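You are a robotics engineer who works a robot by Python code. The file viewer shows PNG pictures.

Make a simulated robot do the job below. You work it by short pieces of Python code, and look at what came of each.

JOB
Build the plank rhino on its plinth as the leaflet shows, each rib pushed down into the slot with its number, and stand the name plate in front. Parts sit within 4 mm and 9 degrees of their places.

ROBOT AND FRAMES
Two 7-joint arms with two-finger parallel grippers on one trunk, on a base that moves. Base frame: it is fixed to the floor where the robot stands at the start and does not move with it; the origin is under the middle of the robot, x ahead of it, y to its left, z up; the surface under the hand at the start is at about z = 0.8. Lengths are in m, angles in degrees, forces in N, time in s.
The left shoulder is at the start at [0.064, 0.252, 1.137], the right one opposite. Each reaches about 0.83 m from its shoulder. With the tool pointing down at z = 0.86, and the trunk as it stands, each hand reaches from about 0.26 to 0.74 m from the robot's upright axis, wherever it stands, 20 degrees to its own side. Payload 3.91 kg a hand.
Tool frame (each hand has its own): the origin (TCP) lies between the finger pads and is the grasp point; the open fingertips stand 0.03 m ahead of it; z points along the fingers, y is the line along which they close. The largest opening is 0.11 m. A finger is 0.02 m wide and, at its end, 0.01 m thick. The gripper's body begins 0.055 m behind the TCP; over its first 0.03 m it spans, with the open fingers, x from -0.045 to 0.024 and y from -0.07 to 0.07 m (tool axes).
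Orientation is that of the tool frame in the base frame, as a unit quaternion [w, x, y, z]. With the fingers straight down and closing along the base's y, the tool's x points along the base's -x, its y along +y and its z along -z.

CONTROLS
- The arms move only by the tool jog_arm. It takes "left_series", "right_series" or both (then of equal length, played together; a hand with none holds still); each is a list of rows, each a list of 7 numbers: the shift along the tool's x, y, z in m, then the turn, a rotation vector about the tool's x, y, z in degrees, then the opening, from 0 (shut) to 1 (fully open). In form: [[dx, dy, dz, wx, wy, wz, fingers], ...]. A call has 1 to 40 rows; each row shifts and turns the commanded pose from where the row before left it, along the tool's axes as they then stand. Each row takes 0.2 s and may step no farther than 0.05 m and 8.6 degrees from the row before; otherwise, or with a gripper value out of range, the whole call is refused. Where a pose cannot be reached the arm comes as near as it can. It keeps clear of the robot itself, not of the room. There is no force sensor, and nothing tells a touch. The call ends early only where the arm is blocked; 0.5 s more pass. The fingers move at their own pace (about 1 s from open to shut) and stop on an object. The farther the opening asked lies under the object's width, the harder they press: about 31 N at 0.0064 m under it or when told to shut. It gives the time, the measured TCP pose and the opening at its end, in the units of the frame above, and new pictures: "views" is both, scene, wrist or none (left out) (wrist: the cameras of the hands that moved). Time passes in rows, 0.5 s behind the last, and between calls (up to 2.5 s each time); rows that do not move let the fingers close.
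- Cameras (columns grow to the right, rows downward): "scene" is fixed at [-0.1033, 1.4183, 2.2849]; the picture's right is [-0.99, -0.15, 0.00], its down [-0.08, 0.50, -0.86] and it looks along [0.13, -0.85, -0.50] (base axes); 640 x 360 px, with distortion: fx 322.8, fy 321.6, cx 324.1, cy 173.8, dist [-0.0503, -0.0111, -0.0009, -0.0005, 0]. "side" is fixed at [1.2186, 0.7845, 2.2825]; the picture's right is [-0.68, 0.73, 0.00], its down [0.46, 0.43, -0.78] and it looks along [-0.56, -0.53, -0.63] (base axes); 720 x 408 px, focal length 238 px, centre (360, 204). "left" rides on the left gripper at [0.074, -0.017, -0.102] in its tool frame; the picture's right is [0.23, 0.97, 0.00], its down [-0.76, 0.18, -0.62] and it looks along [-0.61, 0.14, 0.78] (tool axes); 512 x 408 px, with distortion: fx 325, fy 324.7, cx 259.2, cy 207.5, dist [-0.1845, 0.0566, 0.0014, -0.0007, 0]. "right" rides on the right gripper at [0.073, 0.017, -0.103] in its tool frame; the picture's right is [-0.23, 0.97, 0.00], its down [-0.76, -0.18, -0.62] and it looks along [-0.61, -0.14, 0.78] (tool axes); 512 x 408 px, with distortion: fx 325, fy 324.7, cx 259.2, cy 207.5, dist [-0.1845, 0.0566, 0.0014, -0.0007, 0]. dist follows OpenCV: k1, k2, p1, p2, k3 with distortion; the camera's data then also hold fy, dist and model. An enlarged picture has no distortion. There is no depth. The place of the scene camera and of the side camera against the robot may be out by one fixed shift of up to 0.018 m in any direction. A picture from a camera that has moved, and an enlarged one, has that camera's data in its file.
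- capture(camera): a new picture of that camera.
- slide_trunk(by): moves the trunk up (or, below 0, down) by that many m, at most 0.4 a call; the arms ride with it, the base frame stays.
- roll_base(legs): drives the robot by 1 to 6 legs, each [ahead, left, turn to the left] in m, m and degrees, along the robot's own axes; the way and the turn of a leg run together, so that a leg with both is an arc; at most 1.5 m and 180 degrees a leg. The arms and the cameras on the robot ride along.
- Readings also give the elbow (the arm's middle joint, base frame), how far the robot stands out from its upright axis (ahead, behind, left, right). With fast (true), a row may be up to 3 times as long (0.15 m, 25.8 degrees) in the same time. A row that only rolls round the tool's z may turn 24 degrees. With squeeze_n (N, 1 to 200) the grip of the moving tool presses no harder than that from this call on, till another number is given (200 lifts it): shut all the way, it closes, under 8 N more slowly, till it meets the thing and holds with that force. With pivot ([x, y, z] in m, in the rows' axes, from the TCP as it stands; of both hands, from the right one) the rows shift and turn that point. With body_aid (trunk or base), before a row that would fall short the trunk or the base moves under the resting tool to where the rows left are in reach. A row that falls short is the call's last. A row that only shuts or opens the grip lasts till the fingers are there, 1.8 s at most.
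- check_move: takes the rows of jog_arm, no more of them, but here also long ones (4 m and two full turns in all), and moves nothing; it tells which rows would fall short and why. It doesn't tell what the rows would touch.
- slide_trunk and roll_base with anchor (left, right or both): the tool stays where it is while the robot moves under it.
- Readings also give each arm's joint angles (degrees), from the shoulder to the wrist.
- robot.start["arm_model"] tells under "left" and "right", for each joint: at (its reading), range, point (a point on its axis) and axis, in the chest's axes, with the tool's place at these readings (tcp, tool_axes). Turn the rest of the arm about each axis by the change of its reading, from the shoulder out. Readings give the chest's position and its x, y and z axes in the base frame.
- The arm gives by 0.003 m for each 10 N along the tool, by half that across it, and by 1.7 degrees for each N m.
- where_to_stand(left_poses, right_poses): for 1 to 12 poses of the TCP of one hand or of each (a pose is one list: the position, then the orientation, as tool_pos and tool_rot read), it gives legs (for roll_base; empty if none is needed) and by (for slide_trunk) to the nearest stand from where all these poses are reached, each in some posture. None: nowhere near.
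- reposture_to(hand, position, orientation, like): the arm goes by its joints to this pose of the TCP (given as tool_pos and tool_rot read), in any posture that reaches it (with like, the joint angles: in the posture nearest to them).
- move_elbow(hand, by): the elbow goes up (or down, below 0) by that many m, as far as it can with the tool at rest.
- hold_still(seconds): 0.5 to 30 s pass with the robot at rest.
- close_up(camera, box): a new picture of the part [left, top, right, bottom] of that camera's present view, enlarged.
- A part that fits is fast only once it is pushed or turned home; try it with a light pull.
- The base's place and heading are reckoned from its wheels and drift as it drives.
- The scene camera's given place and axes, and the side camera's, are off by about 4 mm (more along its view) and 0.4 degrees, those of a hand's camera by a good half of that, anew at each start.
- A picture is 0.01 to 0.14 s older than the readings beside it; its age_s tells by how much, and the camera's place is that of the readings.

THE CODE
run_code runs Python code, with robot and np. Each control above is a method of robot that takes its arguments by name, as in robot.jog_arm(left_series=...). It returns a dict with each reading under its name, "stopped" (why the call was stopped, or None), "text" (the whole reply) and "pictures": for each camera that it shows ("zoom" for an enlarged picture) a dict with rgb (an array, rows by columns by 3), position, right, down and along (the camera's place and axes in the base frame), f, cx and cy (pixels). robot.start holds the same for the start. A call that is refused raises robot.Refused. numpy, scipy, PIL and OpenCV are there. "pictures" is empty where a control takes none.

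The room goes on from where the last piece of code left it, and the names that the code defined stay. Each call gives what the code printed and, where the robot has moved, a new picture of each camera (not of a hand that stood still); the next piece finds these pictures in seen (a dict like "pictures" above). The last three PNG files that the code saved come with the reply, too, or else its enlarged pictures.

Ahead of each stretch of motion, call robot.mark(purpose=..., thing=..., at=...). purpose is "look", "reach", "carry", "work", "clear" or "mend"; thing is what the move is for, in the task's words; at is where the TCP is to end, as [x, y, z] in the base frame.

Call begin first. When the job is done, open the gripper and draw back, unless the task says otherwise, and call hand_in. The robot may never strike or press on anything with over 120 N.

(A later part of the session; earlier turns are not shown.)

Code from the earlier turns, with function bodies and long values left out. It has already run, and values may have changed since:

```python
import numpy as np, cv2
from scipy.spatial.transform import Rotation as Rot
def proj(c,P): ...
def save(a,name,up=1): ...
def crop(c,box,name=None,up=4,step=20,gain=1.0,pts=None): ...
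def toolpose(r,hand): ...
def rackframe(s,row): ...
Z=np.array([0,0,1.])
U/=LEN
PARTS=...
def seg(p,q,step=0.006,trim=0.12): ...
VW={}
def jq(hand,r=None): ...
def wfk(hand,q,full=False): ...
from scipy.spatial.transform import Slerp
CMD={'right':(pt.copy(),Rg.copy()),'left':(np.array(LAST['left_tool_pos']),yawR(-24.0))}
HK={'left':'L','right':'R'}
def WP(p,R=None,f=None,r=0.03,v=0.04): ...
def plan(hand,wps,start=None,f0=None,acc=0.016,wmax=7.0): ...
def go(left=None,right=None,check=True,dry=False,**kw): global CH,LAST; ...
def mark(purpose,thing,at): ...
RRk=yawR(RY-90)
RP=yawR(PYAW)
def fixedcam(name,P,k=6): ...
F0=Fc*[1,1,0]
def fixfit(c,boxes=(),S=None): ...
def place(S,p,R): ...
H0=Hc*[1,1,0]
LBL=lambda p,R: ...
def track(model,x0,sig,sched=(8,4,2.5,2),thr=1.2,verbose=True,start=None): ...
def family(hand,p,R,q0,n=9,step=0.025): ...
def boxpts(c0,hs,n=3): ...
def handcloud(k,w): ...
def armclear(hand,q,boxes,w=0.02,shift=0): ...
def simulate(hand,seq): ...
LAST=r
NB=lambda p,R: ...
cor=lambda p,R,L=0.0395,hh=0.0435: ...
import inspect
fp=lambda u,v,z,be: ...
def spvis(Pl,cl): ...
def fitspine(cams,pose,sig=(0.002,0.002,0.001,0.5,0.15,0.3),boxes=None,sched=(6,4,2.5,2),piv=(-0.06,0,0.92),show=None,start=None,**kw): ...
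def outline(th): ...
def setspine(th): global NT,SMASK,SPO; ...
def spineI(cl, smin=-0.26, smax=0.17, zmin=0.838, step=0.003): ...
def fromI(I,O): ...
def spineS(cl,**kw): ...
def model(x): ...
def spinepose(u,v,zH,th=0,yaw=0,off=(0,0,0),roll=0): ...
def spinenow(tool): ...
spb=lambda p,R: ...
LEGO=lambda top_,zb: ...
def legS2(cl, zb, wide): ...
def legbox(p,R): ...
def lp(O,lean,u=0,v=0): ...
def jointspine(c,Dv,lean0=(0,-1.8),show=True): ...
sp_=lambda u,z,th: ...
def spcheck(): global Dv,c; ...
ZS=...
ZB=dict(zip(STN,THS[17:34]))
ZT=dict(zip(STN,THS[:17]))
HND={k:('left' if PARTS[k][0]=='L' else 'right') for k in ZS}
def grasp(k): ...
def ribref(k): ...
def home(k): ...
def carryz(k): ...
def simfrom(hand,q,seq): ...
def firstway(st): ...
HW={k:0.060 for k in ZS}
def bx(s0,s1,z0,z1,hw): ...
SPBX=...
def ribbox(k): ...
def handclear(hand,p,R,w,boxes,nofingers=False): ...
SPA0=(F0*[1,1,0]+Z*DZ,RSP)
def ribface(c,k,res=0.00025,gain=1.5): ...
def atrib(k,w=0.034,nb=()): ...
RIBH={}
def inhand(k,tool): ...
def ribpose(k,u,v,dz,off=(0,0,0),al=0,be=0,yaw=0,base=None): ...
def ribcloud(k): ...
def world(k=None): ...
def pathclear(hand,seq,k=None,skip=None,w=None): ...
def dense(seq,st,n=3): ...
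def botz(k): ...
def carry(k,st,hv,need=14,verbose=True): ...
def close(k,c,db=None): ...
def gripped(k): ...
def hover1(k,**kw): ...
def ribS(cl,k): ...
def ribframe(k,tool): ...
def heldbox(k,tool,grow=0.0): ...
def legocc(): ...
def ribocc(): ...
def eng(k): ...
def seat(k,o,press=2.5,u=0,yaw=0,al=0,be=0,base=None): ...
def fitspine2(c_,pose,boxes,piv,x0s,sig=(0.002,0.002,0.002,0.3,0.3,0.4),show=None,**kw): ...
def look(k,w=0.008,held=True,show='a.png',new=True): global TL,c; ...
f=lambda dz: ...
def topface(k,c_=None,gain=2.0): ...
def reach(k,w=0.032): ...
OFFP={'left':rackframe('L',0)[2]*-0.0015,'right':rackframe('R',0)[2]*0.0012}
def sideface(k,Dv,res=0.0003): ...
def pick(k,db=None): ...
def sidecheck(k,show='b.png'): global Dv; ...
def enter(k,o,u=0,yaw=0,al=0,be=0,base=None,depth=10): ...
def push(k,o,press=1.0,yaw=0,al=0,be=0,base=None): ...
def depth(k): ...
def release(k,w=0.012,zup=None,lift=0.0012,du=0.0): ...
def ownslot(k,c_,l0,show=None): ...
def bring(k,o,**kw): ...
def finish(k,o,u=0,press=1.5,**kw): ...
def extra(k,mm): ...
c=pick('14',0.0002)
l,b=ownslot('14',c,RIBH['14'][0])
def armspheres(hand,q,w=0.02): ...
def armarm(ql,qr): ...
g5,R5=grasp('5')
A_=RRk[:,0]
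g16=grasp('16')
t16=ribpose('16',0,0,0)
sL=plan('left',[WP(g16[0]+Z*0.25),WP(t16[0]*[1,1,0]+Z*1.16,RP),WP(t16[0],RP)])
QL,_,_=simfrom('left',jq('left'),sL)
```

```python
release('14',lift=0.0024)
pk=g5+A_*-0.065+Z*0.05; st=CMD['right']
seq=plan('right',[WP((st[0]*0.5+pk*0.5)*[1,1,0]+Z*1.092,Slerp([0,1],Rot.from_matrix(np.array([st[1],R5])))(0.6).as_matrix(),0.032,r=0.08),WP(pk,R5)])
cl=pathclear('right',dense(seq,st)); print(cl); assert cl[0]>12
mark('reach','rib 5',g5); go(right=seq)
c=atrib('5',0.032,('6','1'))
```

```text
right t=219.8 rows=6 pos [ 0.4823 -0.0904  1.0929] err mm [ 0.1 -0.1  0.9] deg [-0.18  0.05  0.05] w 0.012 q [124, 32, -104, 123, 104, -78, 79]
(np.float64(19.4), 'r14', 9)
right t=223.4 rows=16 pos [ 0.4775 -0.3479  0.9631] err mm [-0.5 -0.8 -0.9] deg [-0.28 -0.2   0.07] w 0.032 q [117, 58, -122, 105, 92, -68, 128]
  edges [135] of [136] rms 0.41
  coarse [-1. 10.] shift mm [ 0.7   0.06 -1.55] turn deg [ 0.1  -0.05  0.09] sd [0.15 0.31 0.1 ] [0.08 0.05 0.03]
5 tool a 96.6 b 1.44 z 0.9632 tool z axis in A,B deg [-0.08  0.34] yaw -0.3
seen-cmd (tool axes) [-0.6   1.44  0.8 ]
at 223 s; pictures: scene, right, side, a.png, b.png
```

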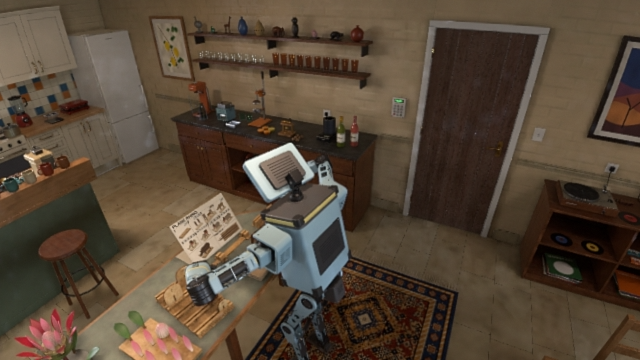

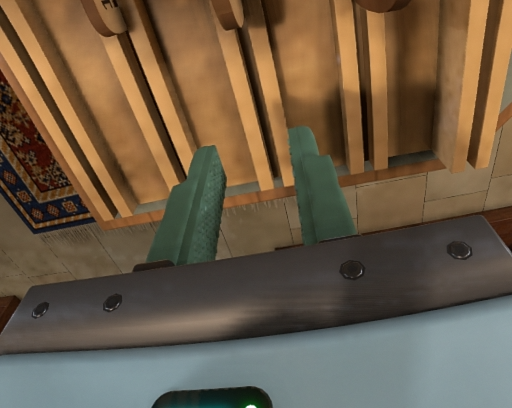

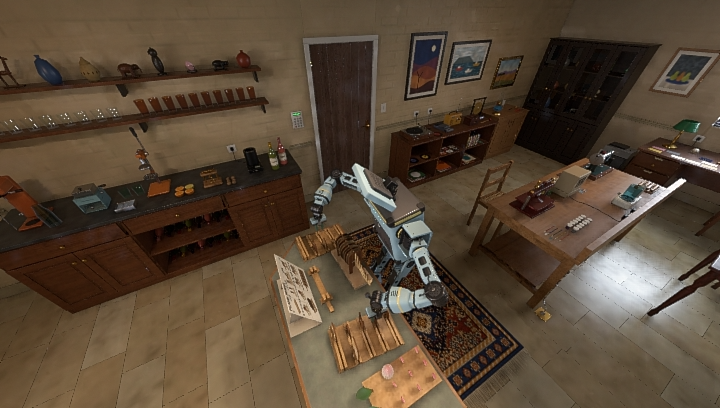

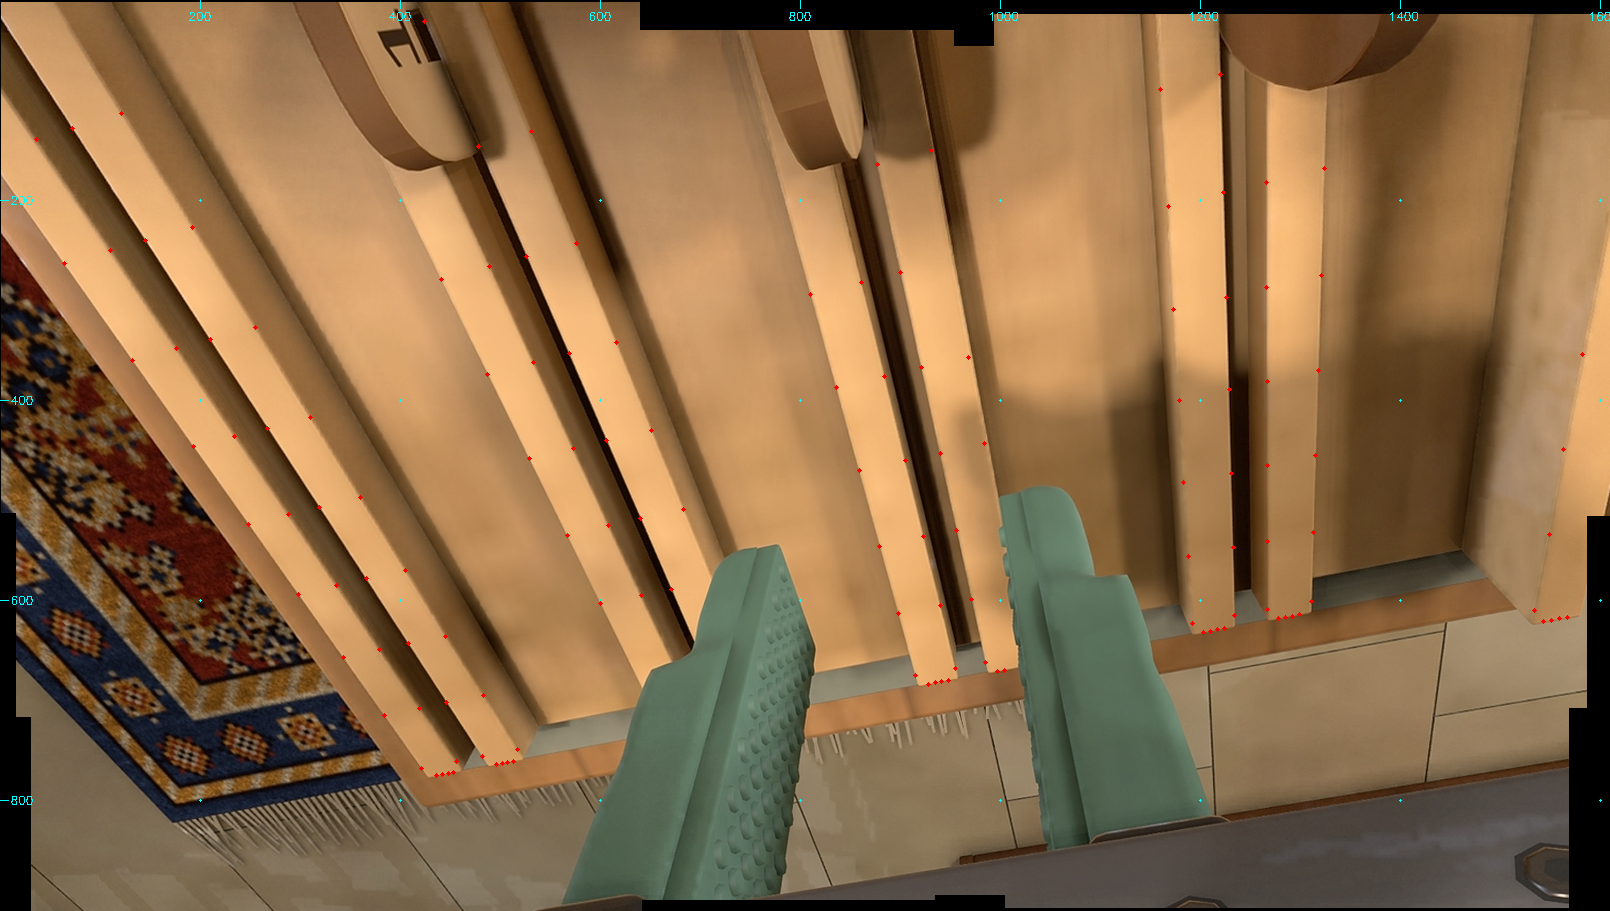

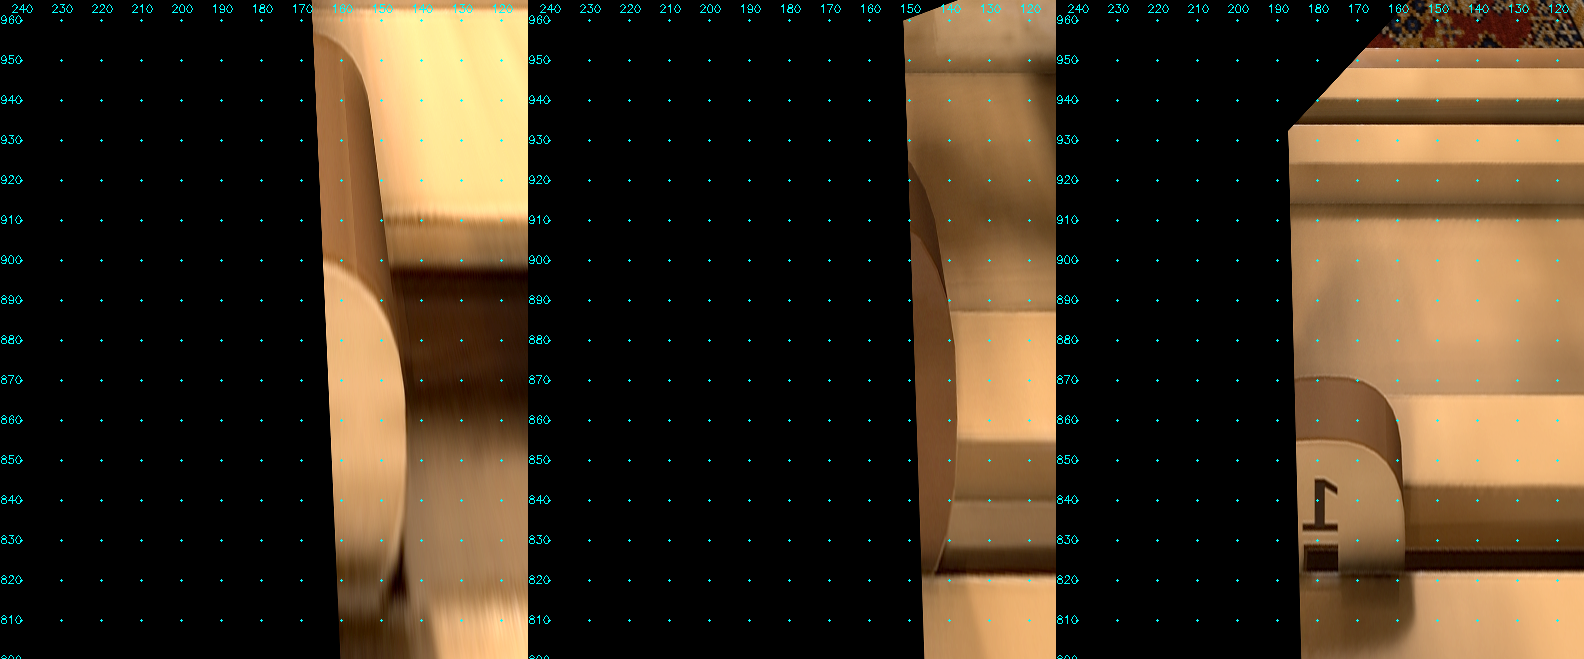

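```python
PARTS['1']=PARTS['1'][:3]+(0.856,); ZS['1']=829.6; HW['1']=0.021; HW['6']=0.042
def nbfit(c_,j):
    s,row,a,zt=PARTS[j]; O,A,B=rackframe(s,row); y=np.sign((c_['position']-O)@B)*0.004; d=ZS[j]*1e-3-(0.850 if row==4 else 0.8265)
    S=np.vstack([seg([-0.00425,y,0],[0.00425,y,0],0.001,0.15)]+[seg([s_*0.00425,y,0],[s_*0.00425,y,-d],0.002,0.1) for s_ in(-1,1)]); Rr=np.c_[A,B,Z]
    model=lambda x:[(c_,place(S,O+A*(a*1e-3+x[0])+B*x[1]+Z*(ZS[j]*1e-3+x[2]),Rr),[])]
    best=None
    for a0 in(-0.002,0,0.002):
        x,sd,D=track(model,np.zeros(3),[0.003,0.0005,0.0007],(8,5,3,2),verbose=False,start=[a0,0,0]); i,q,n=D[0]
        r_=((proj(c_,model(x)[0][1][i,:3])-q)*n).sum(1); cost=(np.minimum(r_**2,1).sum()+len(S)-len(i))/len(S)
        if best is None or cost<best[0]: best=(cost,x)
    print('  rib',j,'at a %.2f b %.2f dz %.2f cost %.2f'%(a+best[1][0]*1e3,best[1][1]*1e3,best[1][2]*1e3,best[0])); return a+best[1][0]*1e3
for k in('2','3','4','15','16'): PARTS[k]=PARTS[k][:2]+(51.0,PARTS[k][3])
c=pick('16',0.0005)
an=[nbfit(c,j) for j in('3','4')]
l,b,im=ownslot('16',c,RIBH['16'][0],True); print(b); save(im,'a.png',2)
```

```text
slot end in tool [16.91  0.   54.23] pitch -0.31
left t=224.3 rows=2 pos [0.6861 0.4013 0.8984] err mm [-0.6 -0.   0.4] deg [0.04 0.16 0.22] w 0.0067 q [107, 82, -122, 118, -103, 65, -53]
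  edges [59] of [60] rms 0.56
  coarse [-13.   8.] shift mm [-1.47  1.09 -0.87] turn deg [0.03 0.18 0.09] sd [0.25 0.22 0.14] [0.14 0.15 0.05]
16 tool a 67.1 b 0.48 z 0.8984 tool z axis in A,B deg [-0.11 -0.23] yaw 0.07
 slot end in tool [15.98  0.   53.41] pitch -0.11
  rib 3 at a 50.43 b 0.11 dz -0.22 cost 0.21
  rib 4 at a 49.98 b -0.25 dz -0.44 cost 0.23
(np.float32(2.2859154), np.float64(1.0), np.float64(-0.15000000000000058))
at 224 s; pictures: scene, left, side, a.png
```

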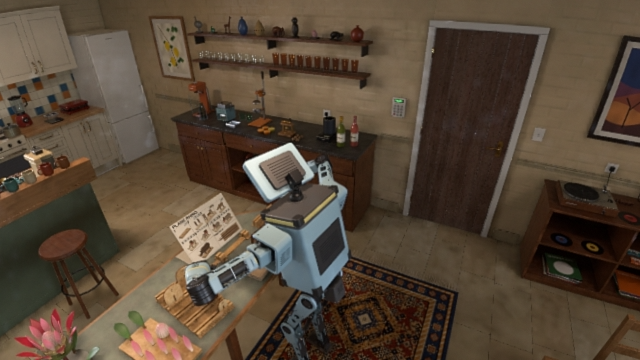

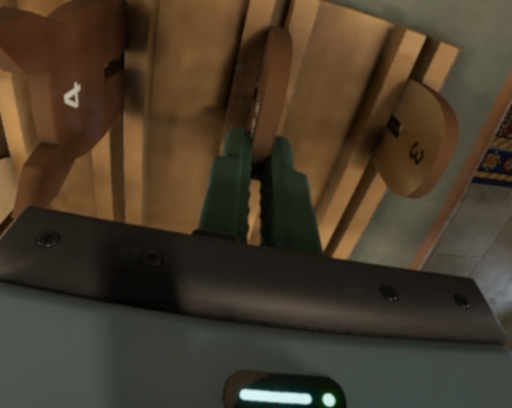

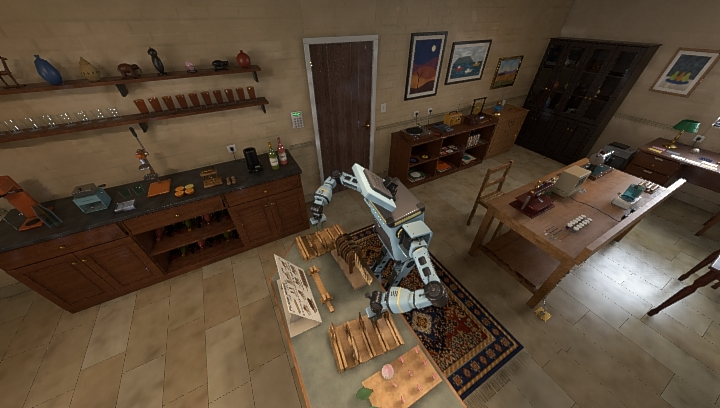

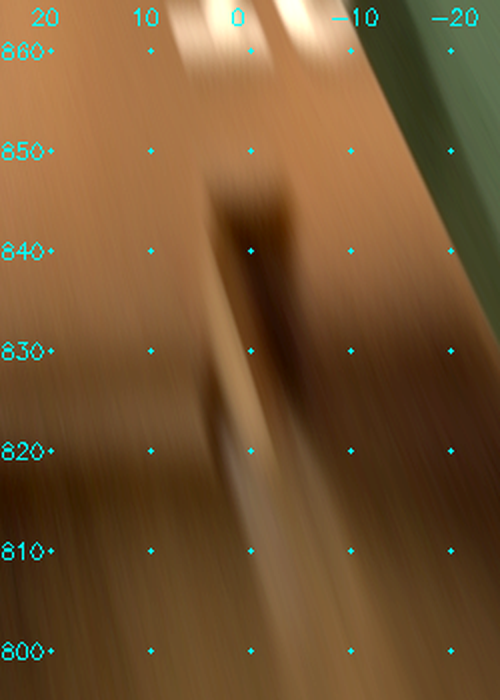

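```python
for k in('2','3','4','15'): PARTS[k]=PARTS[k][:2]+(50.3,PARTS[k][3])
RIBH['16']=(np.array([0.0168,0,0.0534]),RIBH['16'][1])
hv=hover1('16',off=(-0.7,-1.4,2.2),yaw=-0.15); seq=carry('16',CMD['left'],hv); QL,_,_=simfrom('left',jq('left'),seq)
aa=min(armarm(q,jq('right')) for q in QL); print('arm-arm',aa); assert aa>35
off=bring('16',(-0.7,-1.4,2.2),yaw=-0.15)
```

```text
carry: bottom at 1.062 lift 0.07 f 0.35 rows 25 clear (np.float64(16.0), 'F', 28) joint margin [41  8 25 12 61 26 89]
arm-arm 80.43734704148594
 carry: bottom at 1.062 lift 0.07 f 0.35 rows 25 clear (np.float64(16.0), 'F', 28) joint margin [41  8 25 12 61 26 89]
left t=229.7 rows=25 pos [ 0.4641 -0.1573  1.1048] err mm [-0.8 -0.5  2.1] deg [-0.24  0.04 -0.03] w 0.0067 q [115, -15, -93, 76, -77, 87, -81]
  spine fit 168/177 rms 0.43 cost 0.22 shift [-1.12 -0.09 -0.87] [ 0.03  0.1  -0.11] sd [0.05 0.06 0.13]
 seen-cmd [-2.22 -0.97  3.07] slot end [-1.55  0.53 85.01]  mouth [-1.58  0.61 46.01] lean U 0.04 W -0.12 yaw -0.14
at 230 s; pictures: scene, left, side, a.png
```

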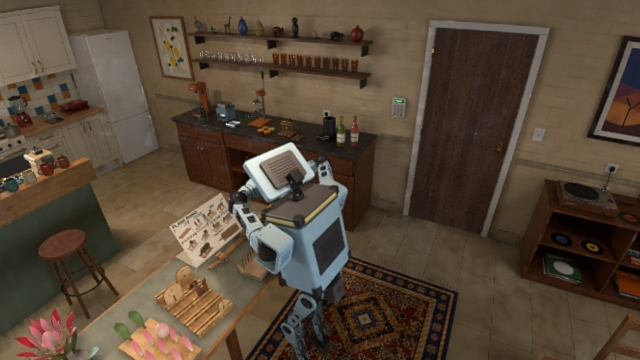

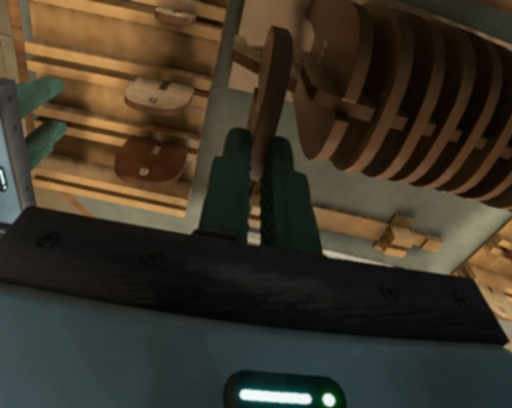

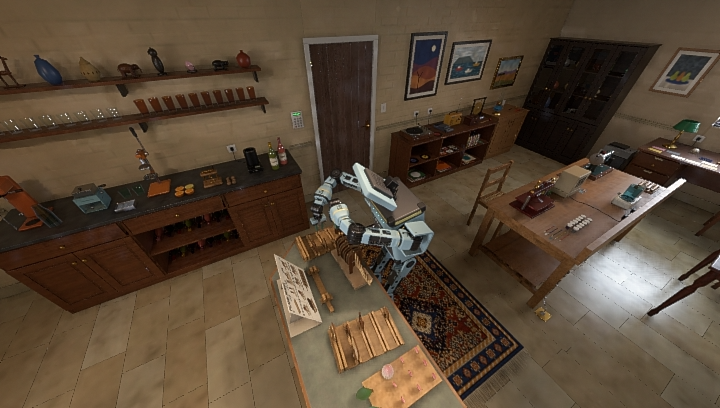

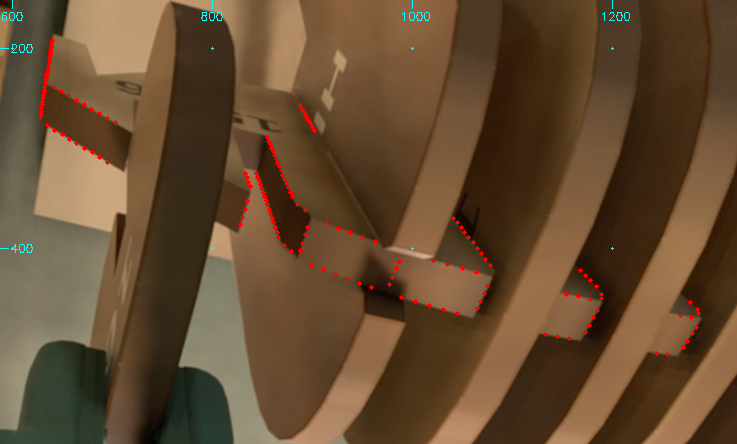

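```python
def enter(k,o,u=0,yaw=0,al=0,be=0,base=None,depth=10):
    hand=HND[k]; f=lambda dz:ribpose(k,u,0,dz,off=o,yaw=yaw,al=al,be=be,base=base); e=eng(k); e0=ZT[k]-ZB[k]+botz(k)*1e3; el=min(botz(k)*1e3,ZT[k]-ZB[k])
    a=f(e0+5); a2=f(e0-8); b=f(e+3); d=f(max(el-depth,3))
    wps=[WP(a[0],a[1],v=0.005,r=0.0005),WP(a2[0],a2[1],v=0.008,r=0.001)]+([WP(b[0],b[1],v=0.02,r=0.001)] if e0-8>e+6 else [])+[WP(d[0],d[1],v=0.005)]
    go(**{hand:plan(hand,wps)}); ez=(toolpose(LAST,hand)[0]-CMD[hand][0])[2]*1e3; return ez
finish('16',(-2.1,-0.8,2.8),u=0.5,yaw=-0.1,press=1.8)
```

```text
left t=231.8 rows=9 pos [ 0.4634 -0.1538  1.0426] err mm [-1.5  1.  -0.5] deg [-0.34  0.17  0.03] w 0.0067 q [109, -15, -98, 78, -81, 81, -80]
  spine fit 164/172 rms 0.51 cost 0.28 shift [-0.13 -0.53 -1.05] [0.16 0.13 0.01] sd [0.05 0.06 0.08]
 seen-cmd [-2.07 -1.79  2.21] slot end [ 0.34 -0.85 24.54]  mouth [  0.2   -0.75 -14.46] lean U 0.20 W -0.15 yaw -0.12
left t=232.8 rows=4 pos [ 0.4624 -0.1564  1.0196] err mm [-2.3 -1.1  2.9] deg [-0.23  0.15 -0.08] w 0.0067 q [107, -15, -100, 78, -83, 80, -80]
  spine fit 161/173 rms 0.54 cost 0.30 shift [-0.74 -0.05 -0.99] [ 0.24  0.16 -0.07] sd [0.04 0.06 0.08]
 seen-cmd [-1.67 -1.71  4.9 ] slot end [ 0.4  -0.76  0.85]  mouth [  0.36  -0.65 -38.15] lean U 0.05 W -0.16 yaw -0.15
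 depth 0.85 load 2.7 mm
at 233 s; pictures: scene, left, side, a.png
```

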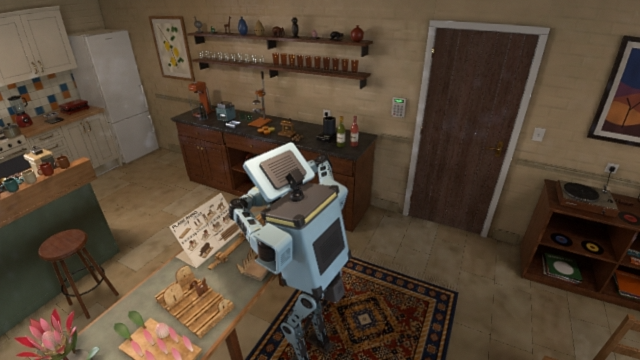

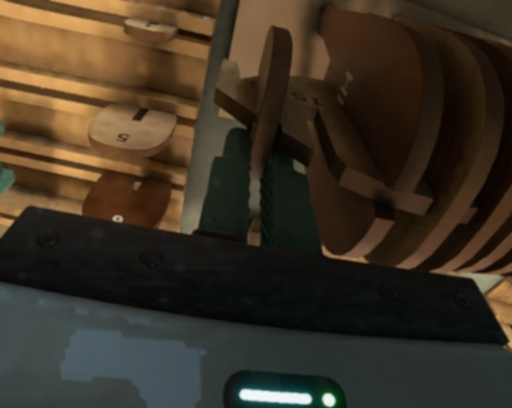

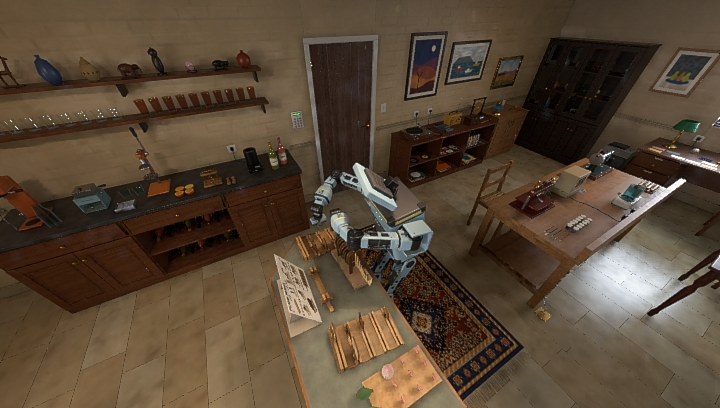

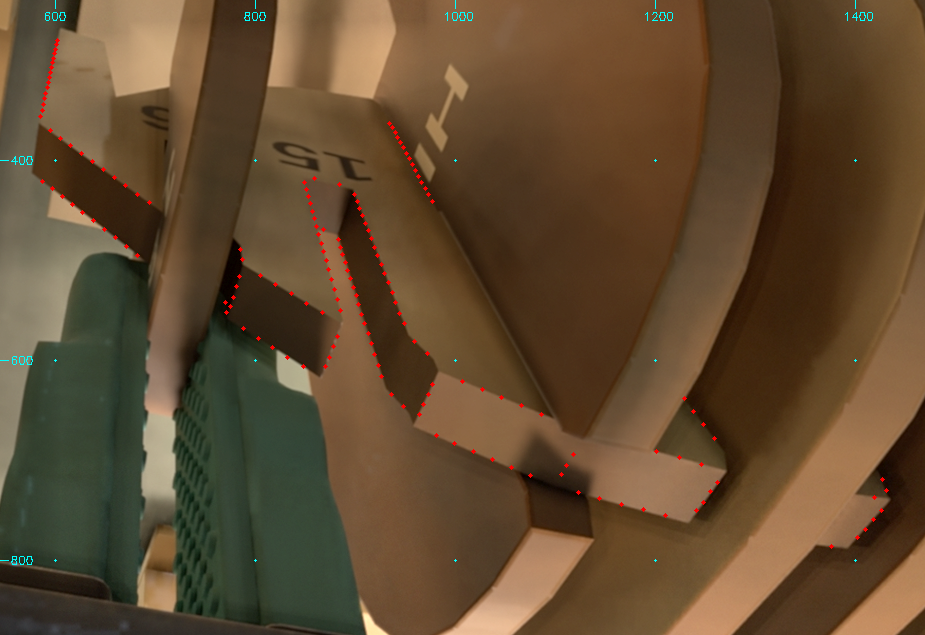

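```python
release('16',lift=0.0024)
OFFP['left']=rackframe('L',0)[2]*-0.002+rackframe('L',0)[1]*0.0005
seq=reach('15'); mark('reach','rib 15',seq[-1][0]); go(left=seq)
c=atrib('15',0.032,('2','4')); an=[nbfit(c,j) for j in('2',)]
```

```text
left t=234.8 rows=8 pos [ 0.4627 -0.1548  1.0926] err mm [-2.   0.5  0.6] deg [-0.21  0.27 -0.08] w 0.0118 q [113, -14, -94, 77, -78, 86, -81]
 reach [1.092 0.983 0.35 ] rows 21 clear (np.float64(19.4), 'r14', 4) margin [55 10 41 45 80 29 92]
left t=239.4 rows=21 pos [0.9062 0.2946 0.9378] err mm [-3.  -1.6 -0.2] deg [-0.28  0.23 -0.04] w 0.0321 q [99, 44, -106, 58, -82, 73, -78]
  edges [75] of [80] rms 0.51
  coarse [ 1. -4.] shift mm [0.3  1.14 0.71] turn deg [-0.09 -0.05  0.1 ] sd [0.22 0.16 0.5 ] [0.08 0.14 0.04]
15 tool a 66.4 b -0.60 z 0.9382 tool z axis in A,B deg [-0.45  0.14] yaw 0.03
seen-cmd (tool axes) [ 0.44  2.6  -0.19]
  rib 2 at a 50.90 b 0.45 dz -0.37 cost 0.12
at 239 s; pictures: scene, left, side, a.png, b.png
```

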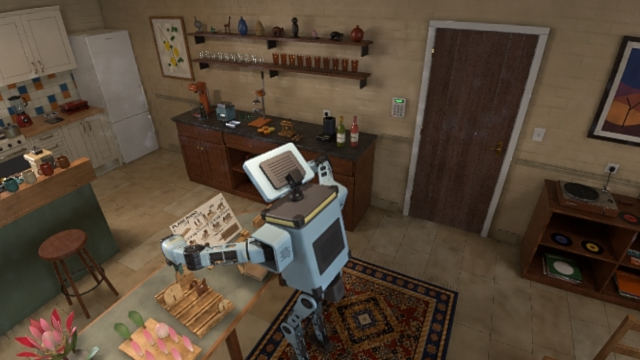

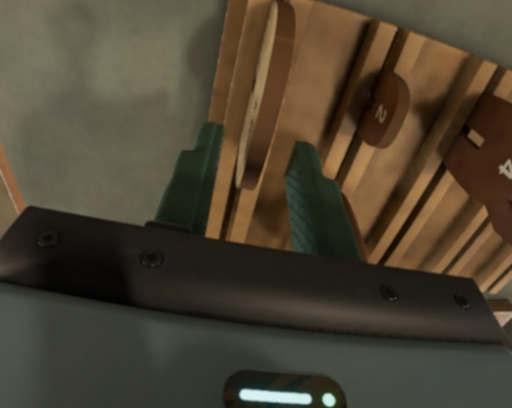

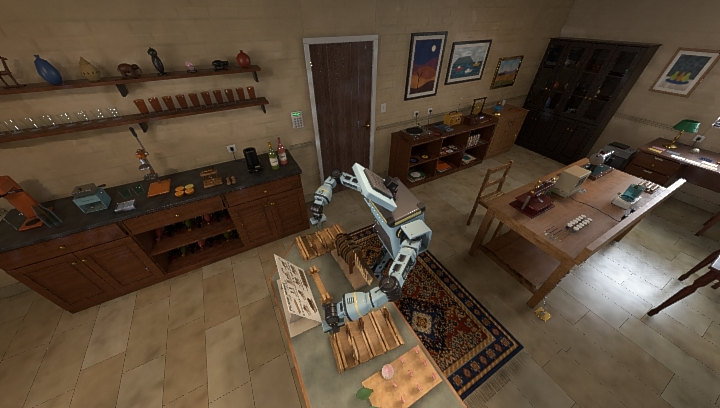

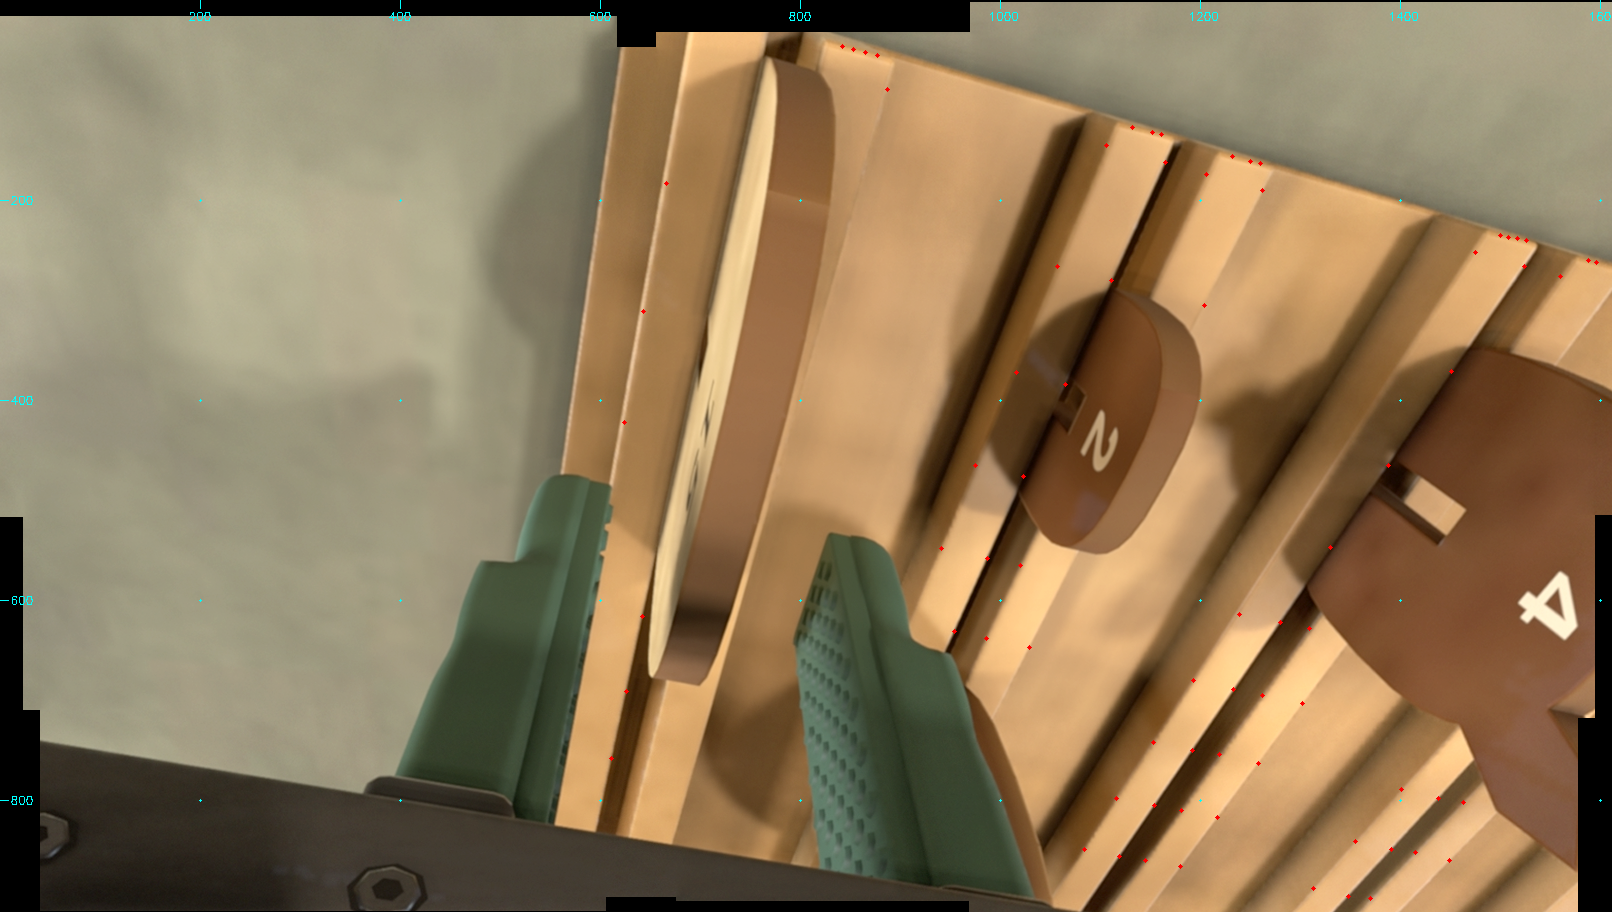

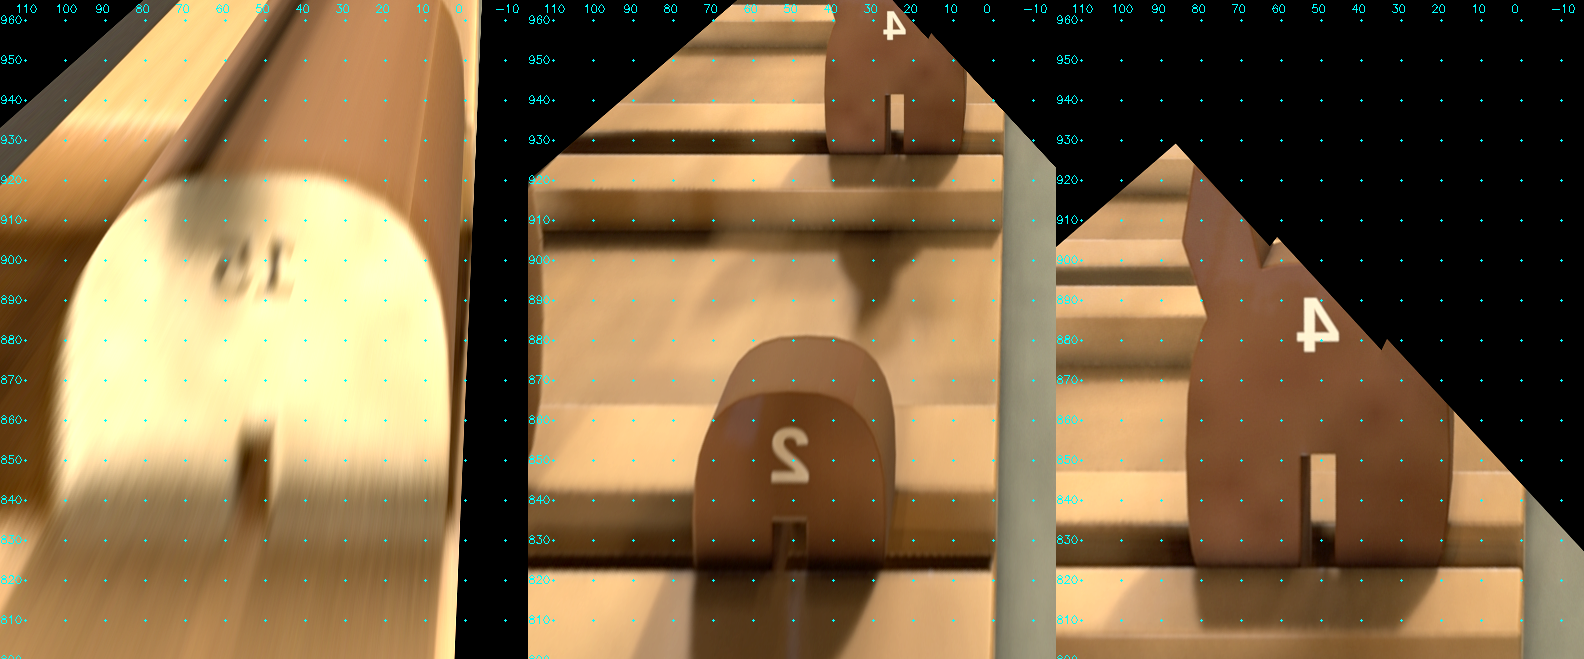

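```python
PARTS['2']=PARTS['2'][:3]+(0.868,); ZS['2']=835.7; HW['2']=0.024; HW['15']=0.05
for k in('2','3','4','15'): PARTS[k]=PARTS[k][:2]+(50.7,PARTS[k][3])
def pick(k,db=None,da=0.0,dz=0.0):
    hand=HND[k]; A=rackframe(*PARTS[k][:2])[1]; seq=[(p+A*da+Z*dz,R,f) for p,R,f in close(k,VW['g'+k],db)]
    mark('reach','rib '+k,seq[-1][0]); go(**{hand:seq}); w=LAST[hand+'_grip_width']
    assert 0.005<w<0.0105,w
    return gripped(k)
src=inspect.getsource(carry).replace("for h1 in(0.07,0.11,0.15,0.19,0.23):","h0=0.044 if PARTS[k][1]==4 else 0.02\n        for h1 in h0+np.array([0.05,0.09,0.13,0.17,0.21]):").replace("WP(g+Z*0.02,R,v=0.014,r=0.002),WP(g+Z*h1,R,r=min(0.06,h1-0.03))","WP(g+Z*h0,R,v=0.014,r=0.002),WP(g+Z*h1,R,r=min(0.06,h1-h0-0.01))")
exec(src)
c=pick('15',0.0006,0.002,0.0005)
an=[nbfit(c,j) for j in('2','4')]
l,b=ownslot('15',c,RIBH['15'][0]); print(b)
RIBH['15']=(RIBH['15'][0]+[0.5e-3*(50.7-np.mean(an))+0.4e-3*np.clip(b[1]-0.2,-1,1),0,0],RIBH['15'][1]); print(RIBH['15'][0])
off=bring('15',(-1.8,-1.4,2.5),yaw=-0.1)
```

```text
slot end in tool [15.08  0.   75.31] pitch -0.45
left t=240.1 rows=2 pos [0.9088 0.2968 0.9375] err mm [-1.8 -1.  -1. ] deg [-0.28  0.23 -0.19] w 0.0069 q [99, 44, -106, 57, -82, 73, -79]
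  edges [72] of [77] rms 0.55
  coarse [ 0. -3.] shift mm [0.06 0.88 0.53] turn deg [-0.06 -0.    0.13] sd [0.22 0.2  0.47] [0.09 0.13 0.05]
15 tool a 67.7 b 0.81 z 0.9380 tool z axis in A,B deg [-0.47 -0.01] yaw -0.09
 slot end in tool [16.41  0.   75.14] pitch -0.47
  rib 2 at a 50.63 b 0.35 dz -0.29 cost 0.14
  rib 4 at a 50.76 b 0.26 dz -0.17 cost 0.41
(np.float32(3.1721034), np.float64(1.5), np.float64(-6.661338147750939e-16))
[0.0168 0.     0.0751]
 carry: bottom at 1.062 lift 0.094 f 0.55 rows 25 clear (np.float64(19.6), 'r14', 42) joint margin [45 12 41 48 82 21 89]
left t=245.7 rows=25 pos [ 0.4698 -0.134   1.1658] err mm [-2.1 -0.3  2.6] deg [-0.15  0.25 -0.08] w 0.0069 q [123, -11, -91, 80, -69, 89, -82]
  spine fit 148/150 rms 0.50 cost 0.18 shift [ 0.06 -1.14 -1.33] [-0.05  0.09 -0.33] sd [0.08 0.08 0.19]
 seen-cmd [-1.82 -1.99  2.96] slot end [ -0.05  -0.89 121.46]  mouth [-0.04 -1.12 64.46] lean U -0.00 W 0.23 yaw -0.01
at 246 s; pictures: scene, left, side, a.png
```

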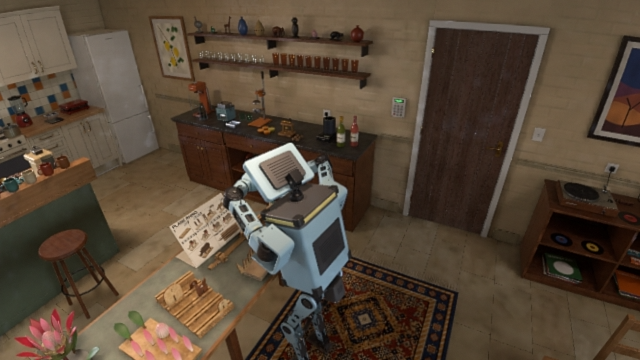

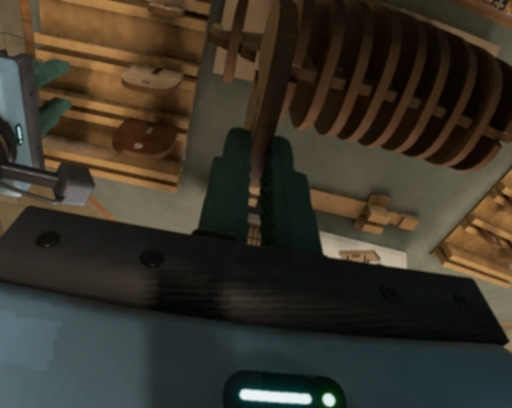

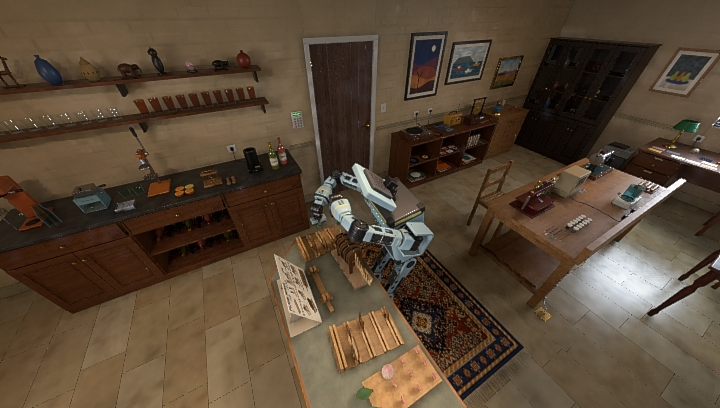

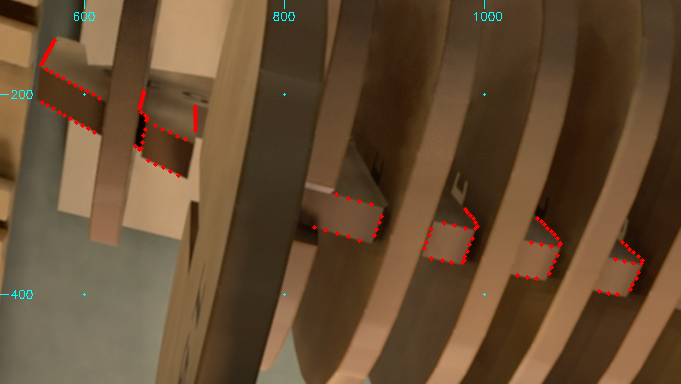

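```python
finish('15',(-1.8,-2.0,2.7),u=0.4,yaw=-0.1,press=1.6)
```

```text
left t=248.0 rows=10 pos [ 0.4705 -0.1335  1.0873] err mm [-2.1 -0.1  1.3] deg [-0.15  0.25 -0.08] w 0.0069 q [117, -11, -97, 83, -75, 82, -80]
  spine fit 130/139 rms 0.54 cost 0.27 shift [-0.04  0.3  -2.2 ] [-0.04  0.13 -0.22] sd [0.06 0.05 0.1 ]
 seen-cmd [-1.9  -1.18  2.87] slot end [ 0.27  0.49 44.18]  mouth [  0.24   0.24 -12.82] lean U 0.03 W 0.25 yaw -0.15
left t=249.3 rows=6 pos [ 0.4708 -0.1344  1.0431] err mm [-1.7 -0.6  2.8] deg [-0.15  0.25 -0.08] w 0.0069 q [113, -11, -100, 84, -78, 79, -79]
  spine fit 132/141 rms 0.67 cost 0.32 shift [-0.42  0.96 -0.67] [-0.02  0.26 -0.19] sd [0.05 0.05 0.07]
 seen-cmd [-1.5  -1.54  4.42] slot end [ 0.37  0.23 -0.  ]  mouth [  0.4    0.06 -57.  ] lean U -0.03 W 0.17 yaw -0.18
 depth -0.00 load 1.5 mm
at 249 s; pictures: scene, left, side, a.png
```

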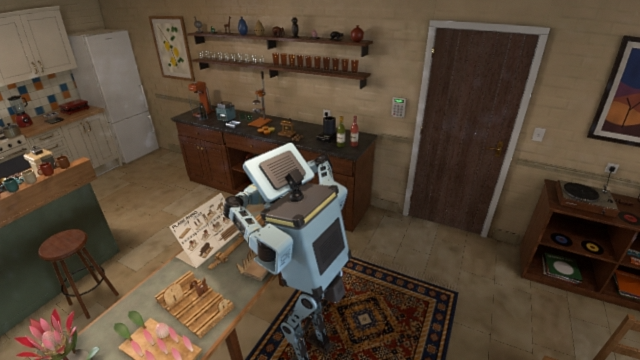

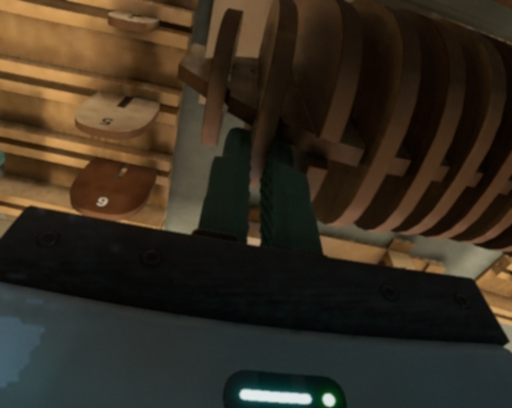

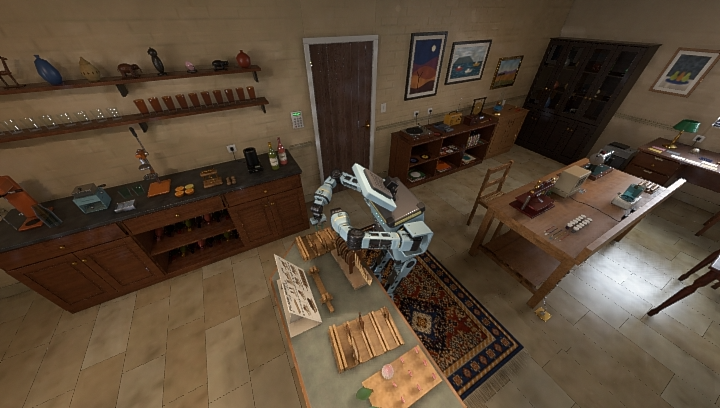

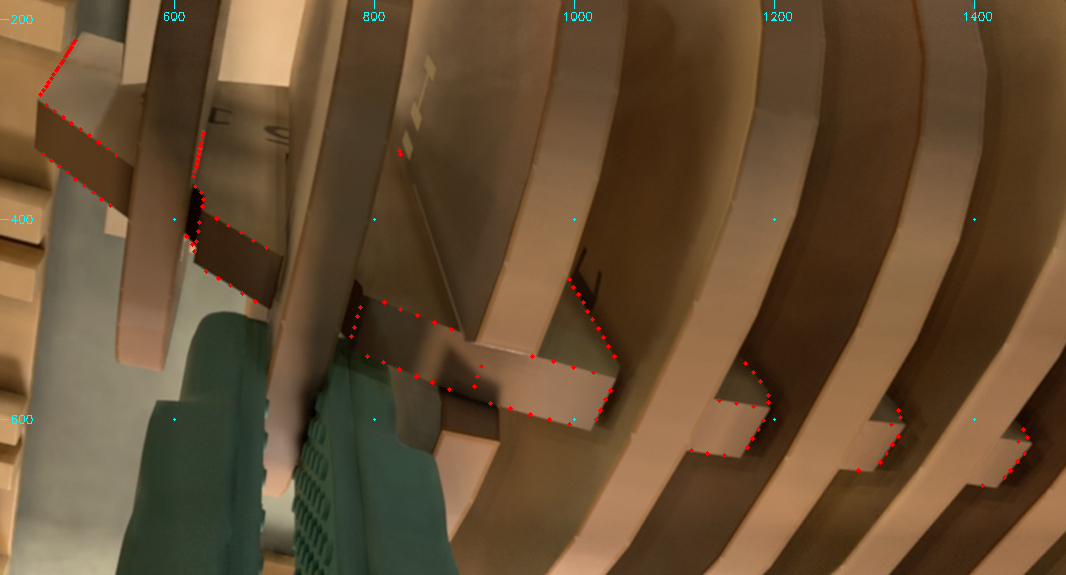

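```python
release('15',lift=0.0016)
OFFP['left']=rackframe('L',0)[2]*-0.0022
seq=reach('7'); mark('reach','rib 7',seq[-1][0]); go(left=seq)
c=atrib('7',0.032)
Dv=fixfit(fixedcam('side',[H0+Z*0.82-U*0.08,F0+Z*1.1+U*0.22,F0+Z*0.82+U*0.22,H0+Z*1.1-U*0.08]),list(SPBX.values())+ribocc())
s3=fitspine([Dv],SPA0,sig=(0.002,0.001,0.0005,0.3,0.3,0.2),boxes=[legocc()+ribocc()],sched=(3,2,1.5))
crop(Dv,(200,60,500,420),'c.png',up=3,step=200,gain=1.6)
g,R=grasp('5'); g=g-rackframe('R',0)[2]*0.001+RRk[:,0]*0.0005
seq=plan('right',[WP(g+Z*0.04,R,r=0.015),WP(g,R,v=0.018)]); cl=pathclear('right',dense(seq,CMD['right']),skip=['k5']); print(cl); assert cl[0]>12
mark('reach','rib 5',g); go(right=seq)
c=atrib('5',0.032,('6','1')); an=[nbfit(c,j) for j in('6','1')]
```

```text
left t=251.1 rows=7 pos [ 0.47   -0.1351  1.0936] err mm [-2.5 -1.3  1.6] deg [-0.13  0.36 -0.08] w 0.0122 q [117, -11, -96, 83, -75, 83, -80]
 reach [1.092 0.997 0.35 ] rows 23 clear (np.float64(19.0), 'F', 11) margin [50 14 33 31 79 32 84]
left t=256.2 rows=23 pos [0.8855 0.4403 0.9492] err mm [-1.6 -1.  -2.8] deg [-0.12  0.19 -0.1 ] w 0.0318 q [107, 62, -116, 67, -79, 71, -89]
  edges [111] of [113] rms 0.47
  coarse [-1.  2.] shift mm [-0.33  0.12 -1.52] turn deg [0.16 0.13 0.21] sd [0.25 0.26 0.15] [0.09 0.09 0.03]
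7 tool a 187.8 b 0.11 z 0.9500 tool z axis in A,B deg [-0.14 -0.19] yaw -0.06
seen-cmd (tool axes) [0.65 2.08 2.01]
  edges [76] of [79] rms 0.28
  picture shift [-0.1107  0.3473] [0.1981 0.2141]
  edges [492] of [501] rms 0.24
  spine shift (s, toward robot, z) mm [0.36 0.41 0.13] turn [0.1  0.24 0.03] sd [0.38 0.22 0.47] [0.16 0.14 0.07]
(np.float64(51.2), 'k6', 17)
right t=257.6 rows=6 pos [ 0.4971 -0.2858  0.9143] err mm [ 0.1 -1.4  0.3] deg [-0.25 -0.04  0.16] w 0.032 q [109, 48, -123, 105, 86, -62, 140]
  edges [101] of [102] rms 0.50
  coarse [0. 2.] shift mm [0.13 0.64 0.04] turn deg [ 0.13 -0.12  0.12] sd [0.12 0.16 0.13] [0.08 0.06 0.04]
5 tool a 162.2 b 0.75 z 0.9134 tool z axis in A,B deg [0.02 0.26] yaw -0.41
seen-cmd (tool axes) [-0.5   1.75  0.64]
  rib 6 at a 178.52 b 0.30 dz -0.22 cost 0.10
  rib 1 at a 178.24 b 0.20 dz -0.14 cost 0.01
at 258 s; pictures: scene, right, left, side, c.png, a.png, b.png
```

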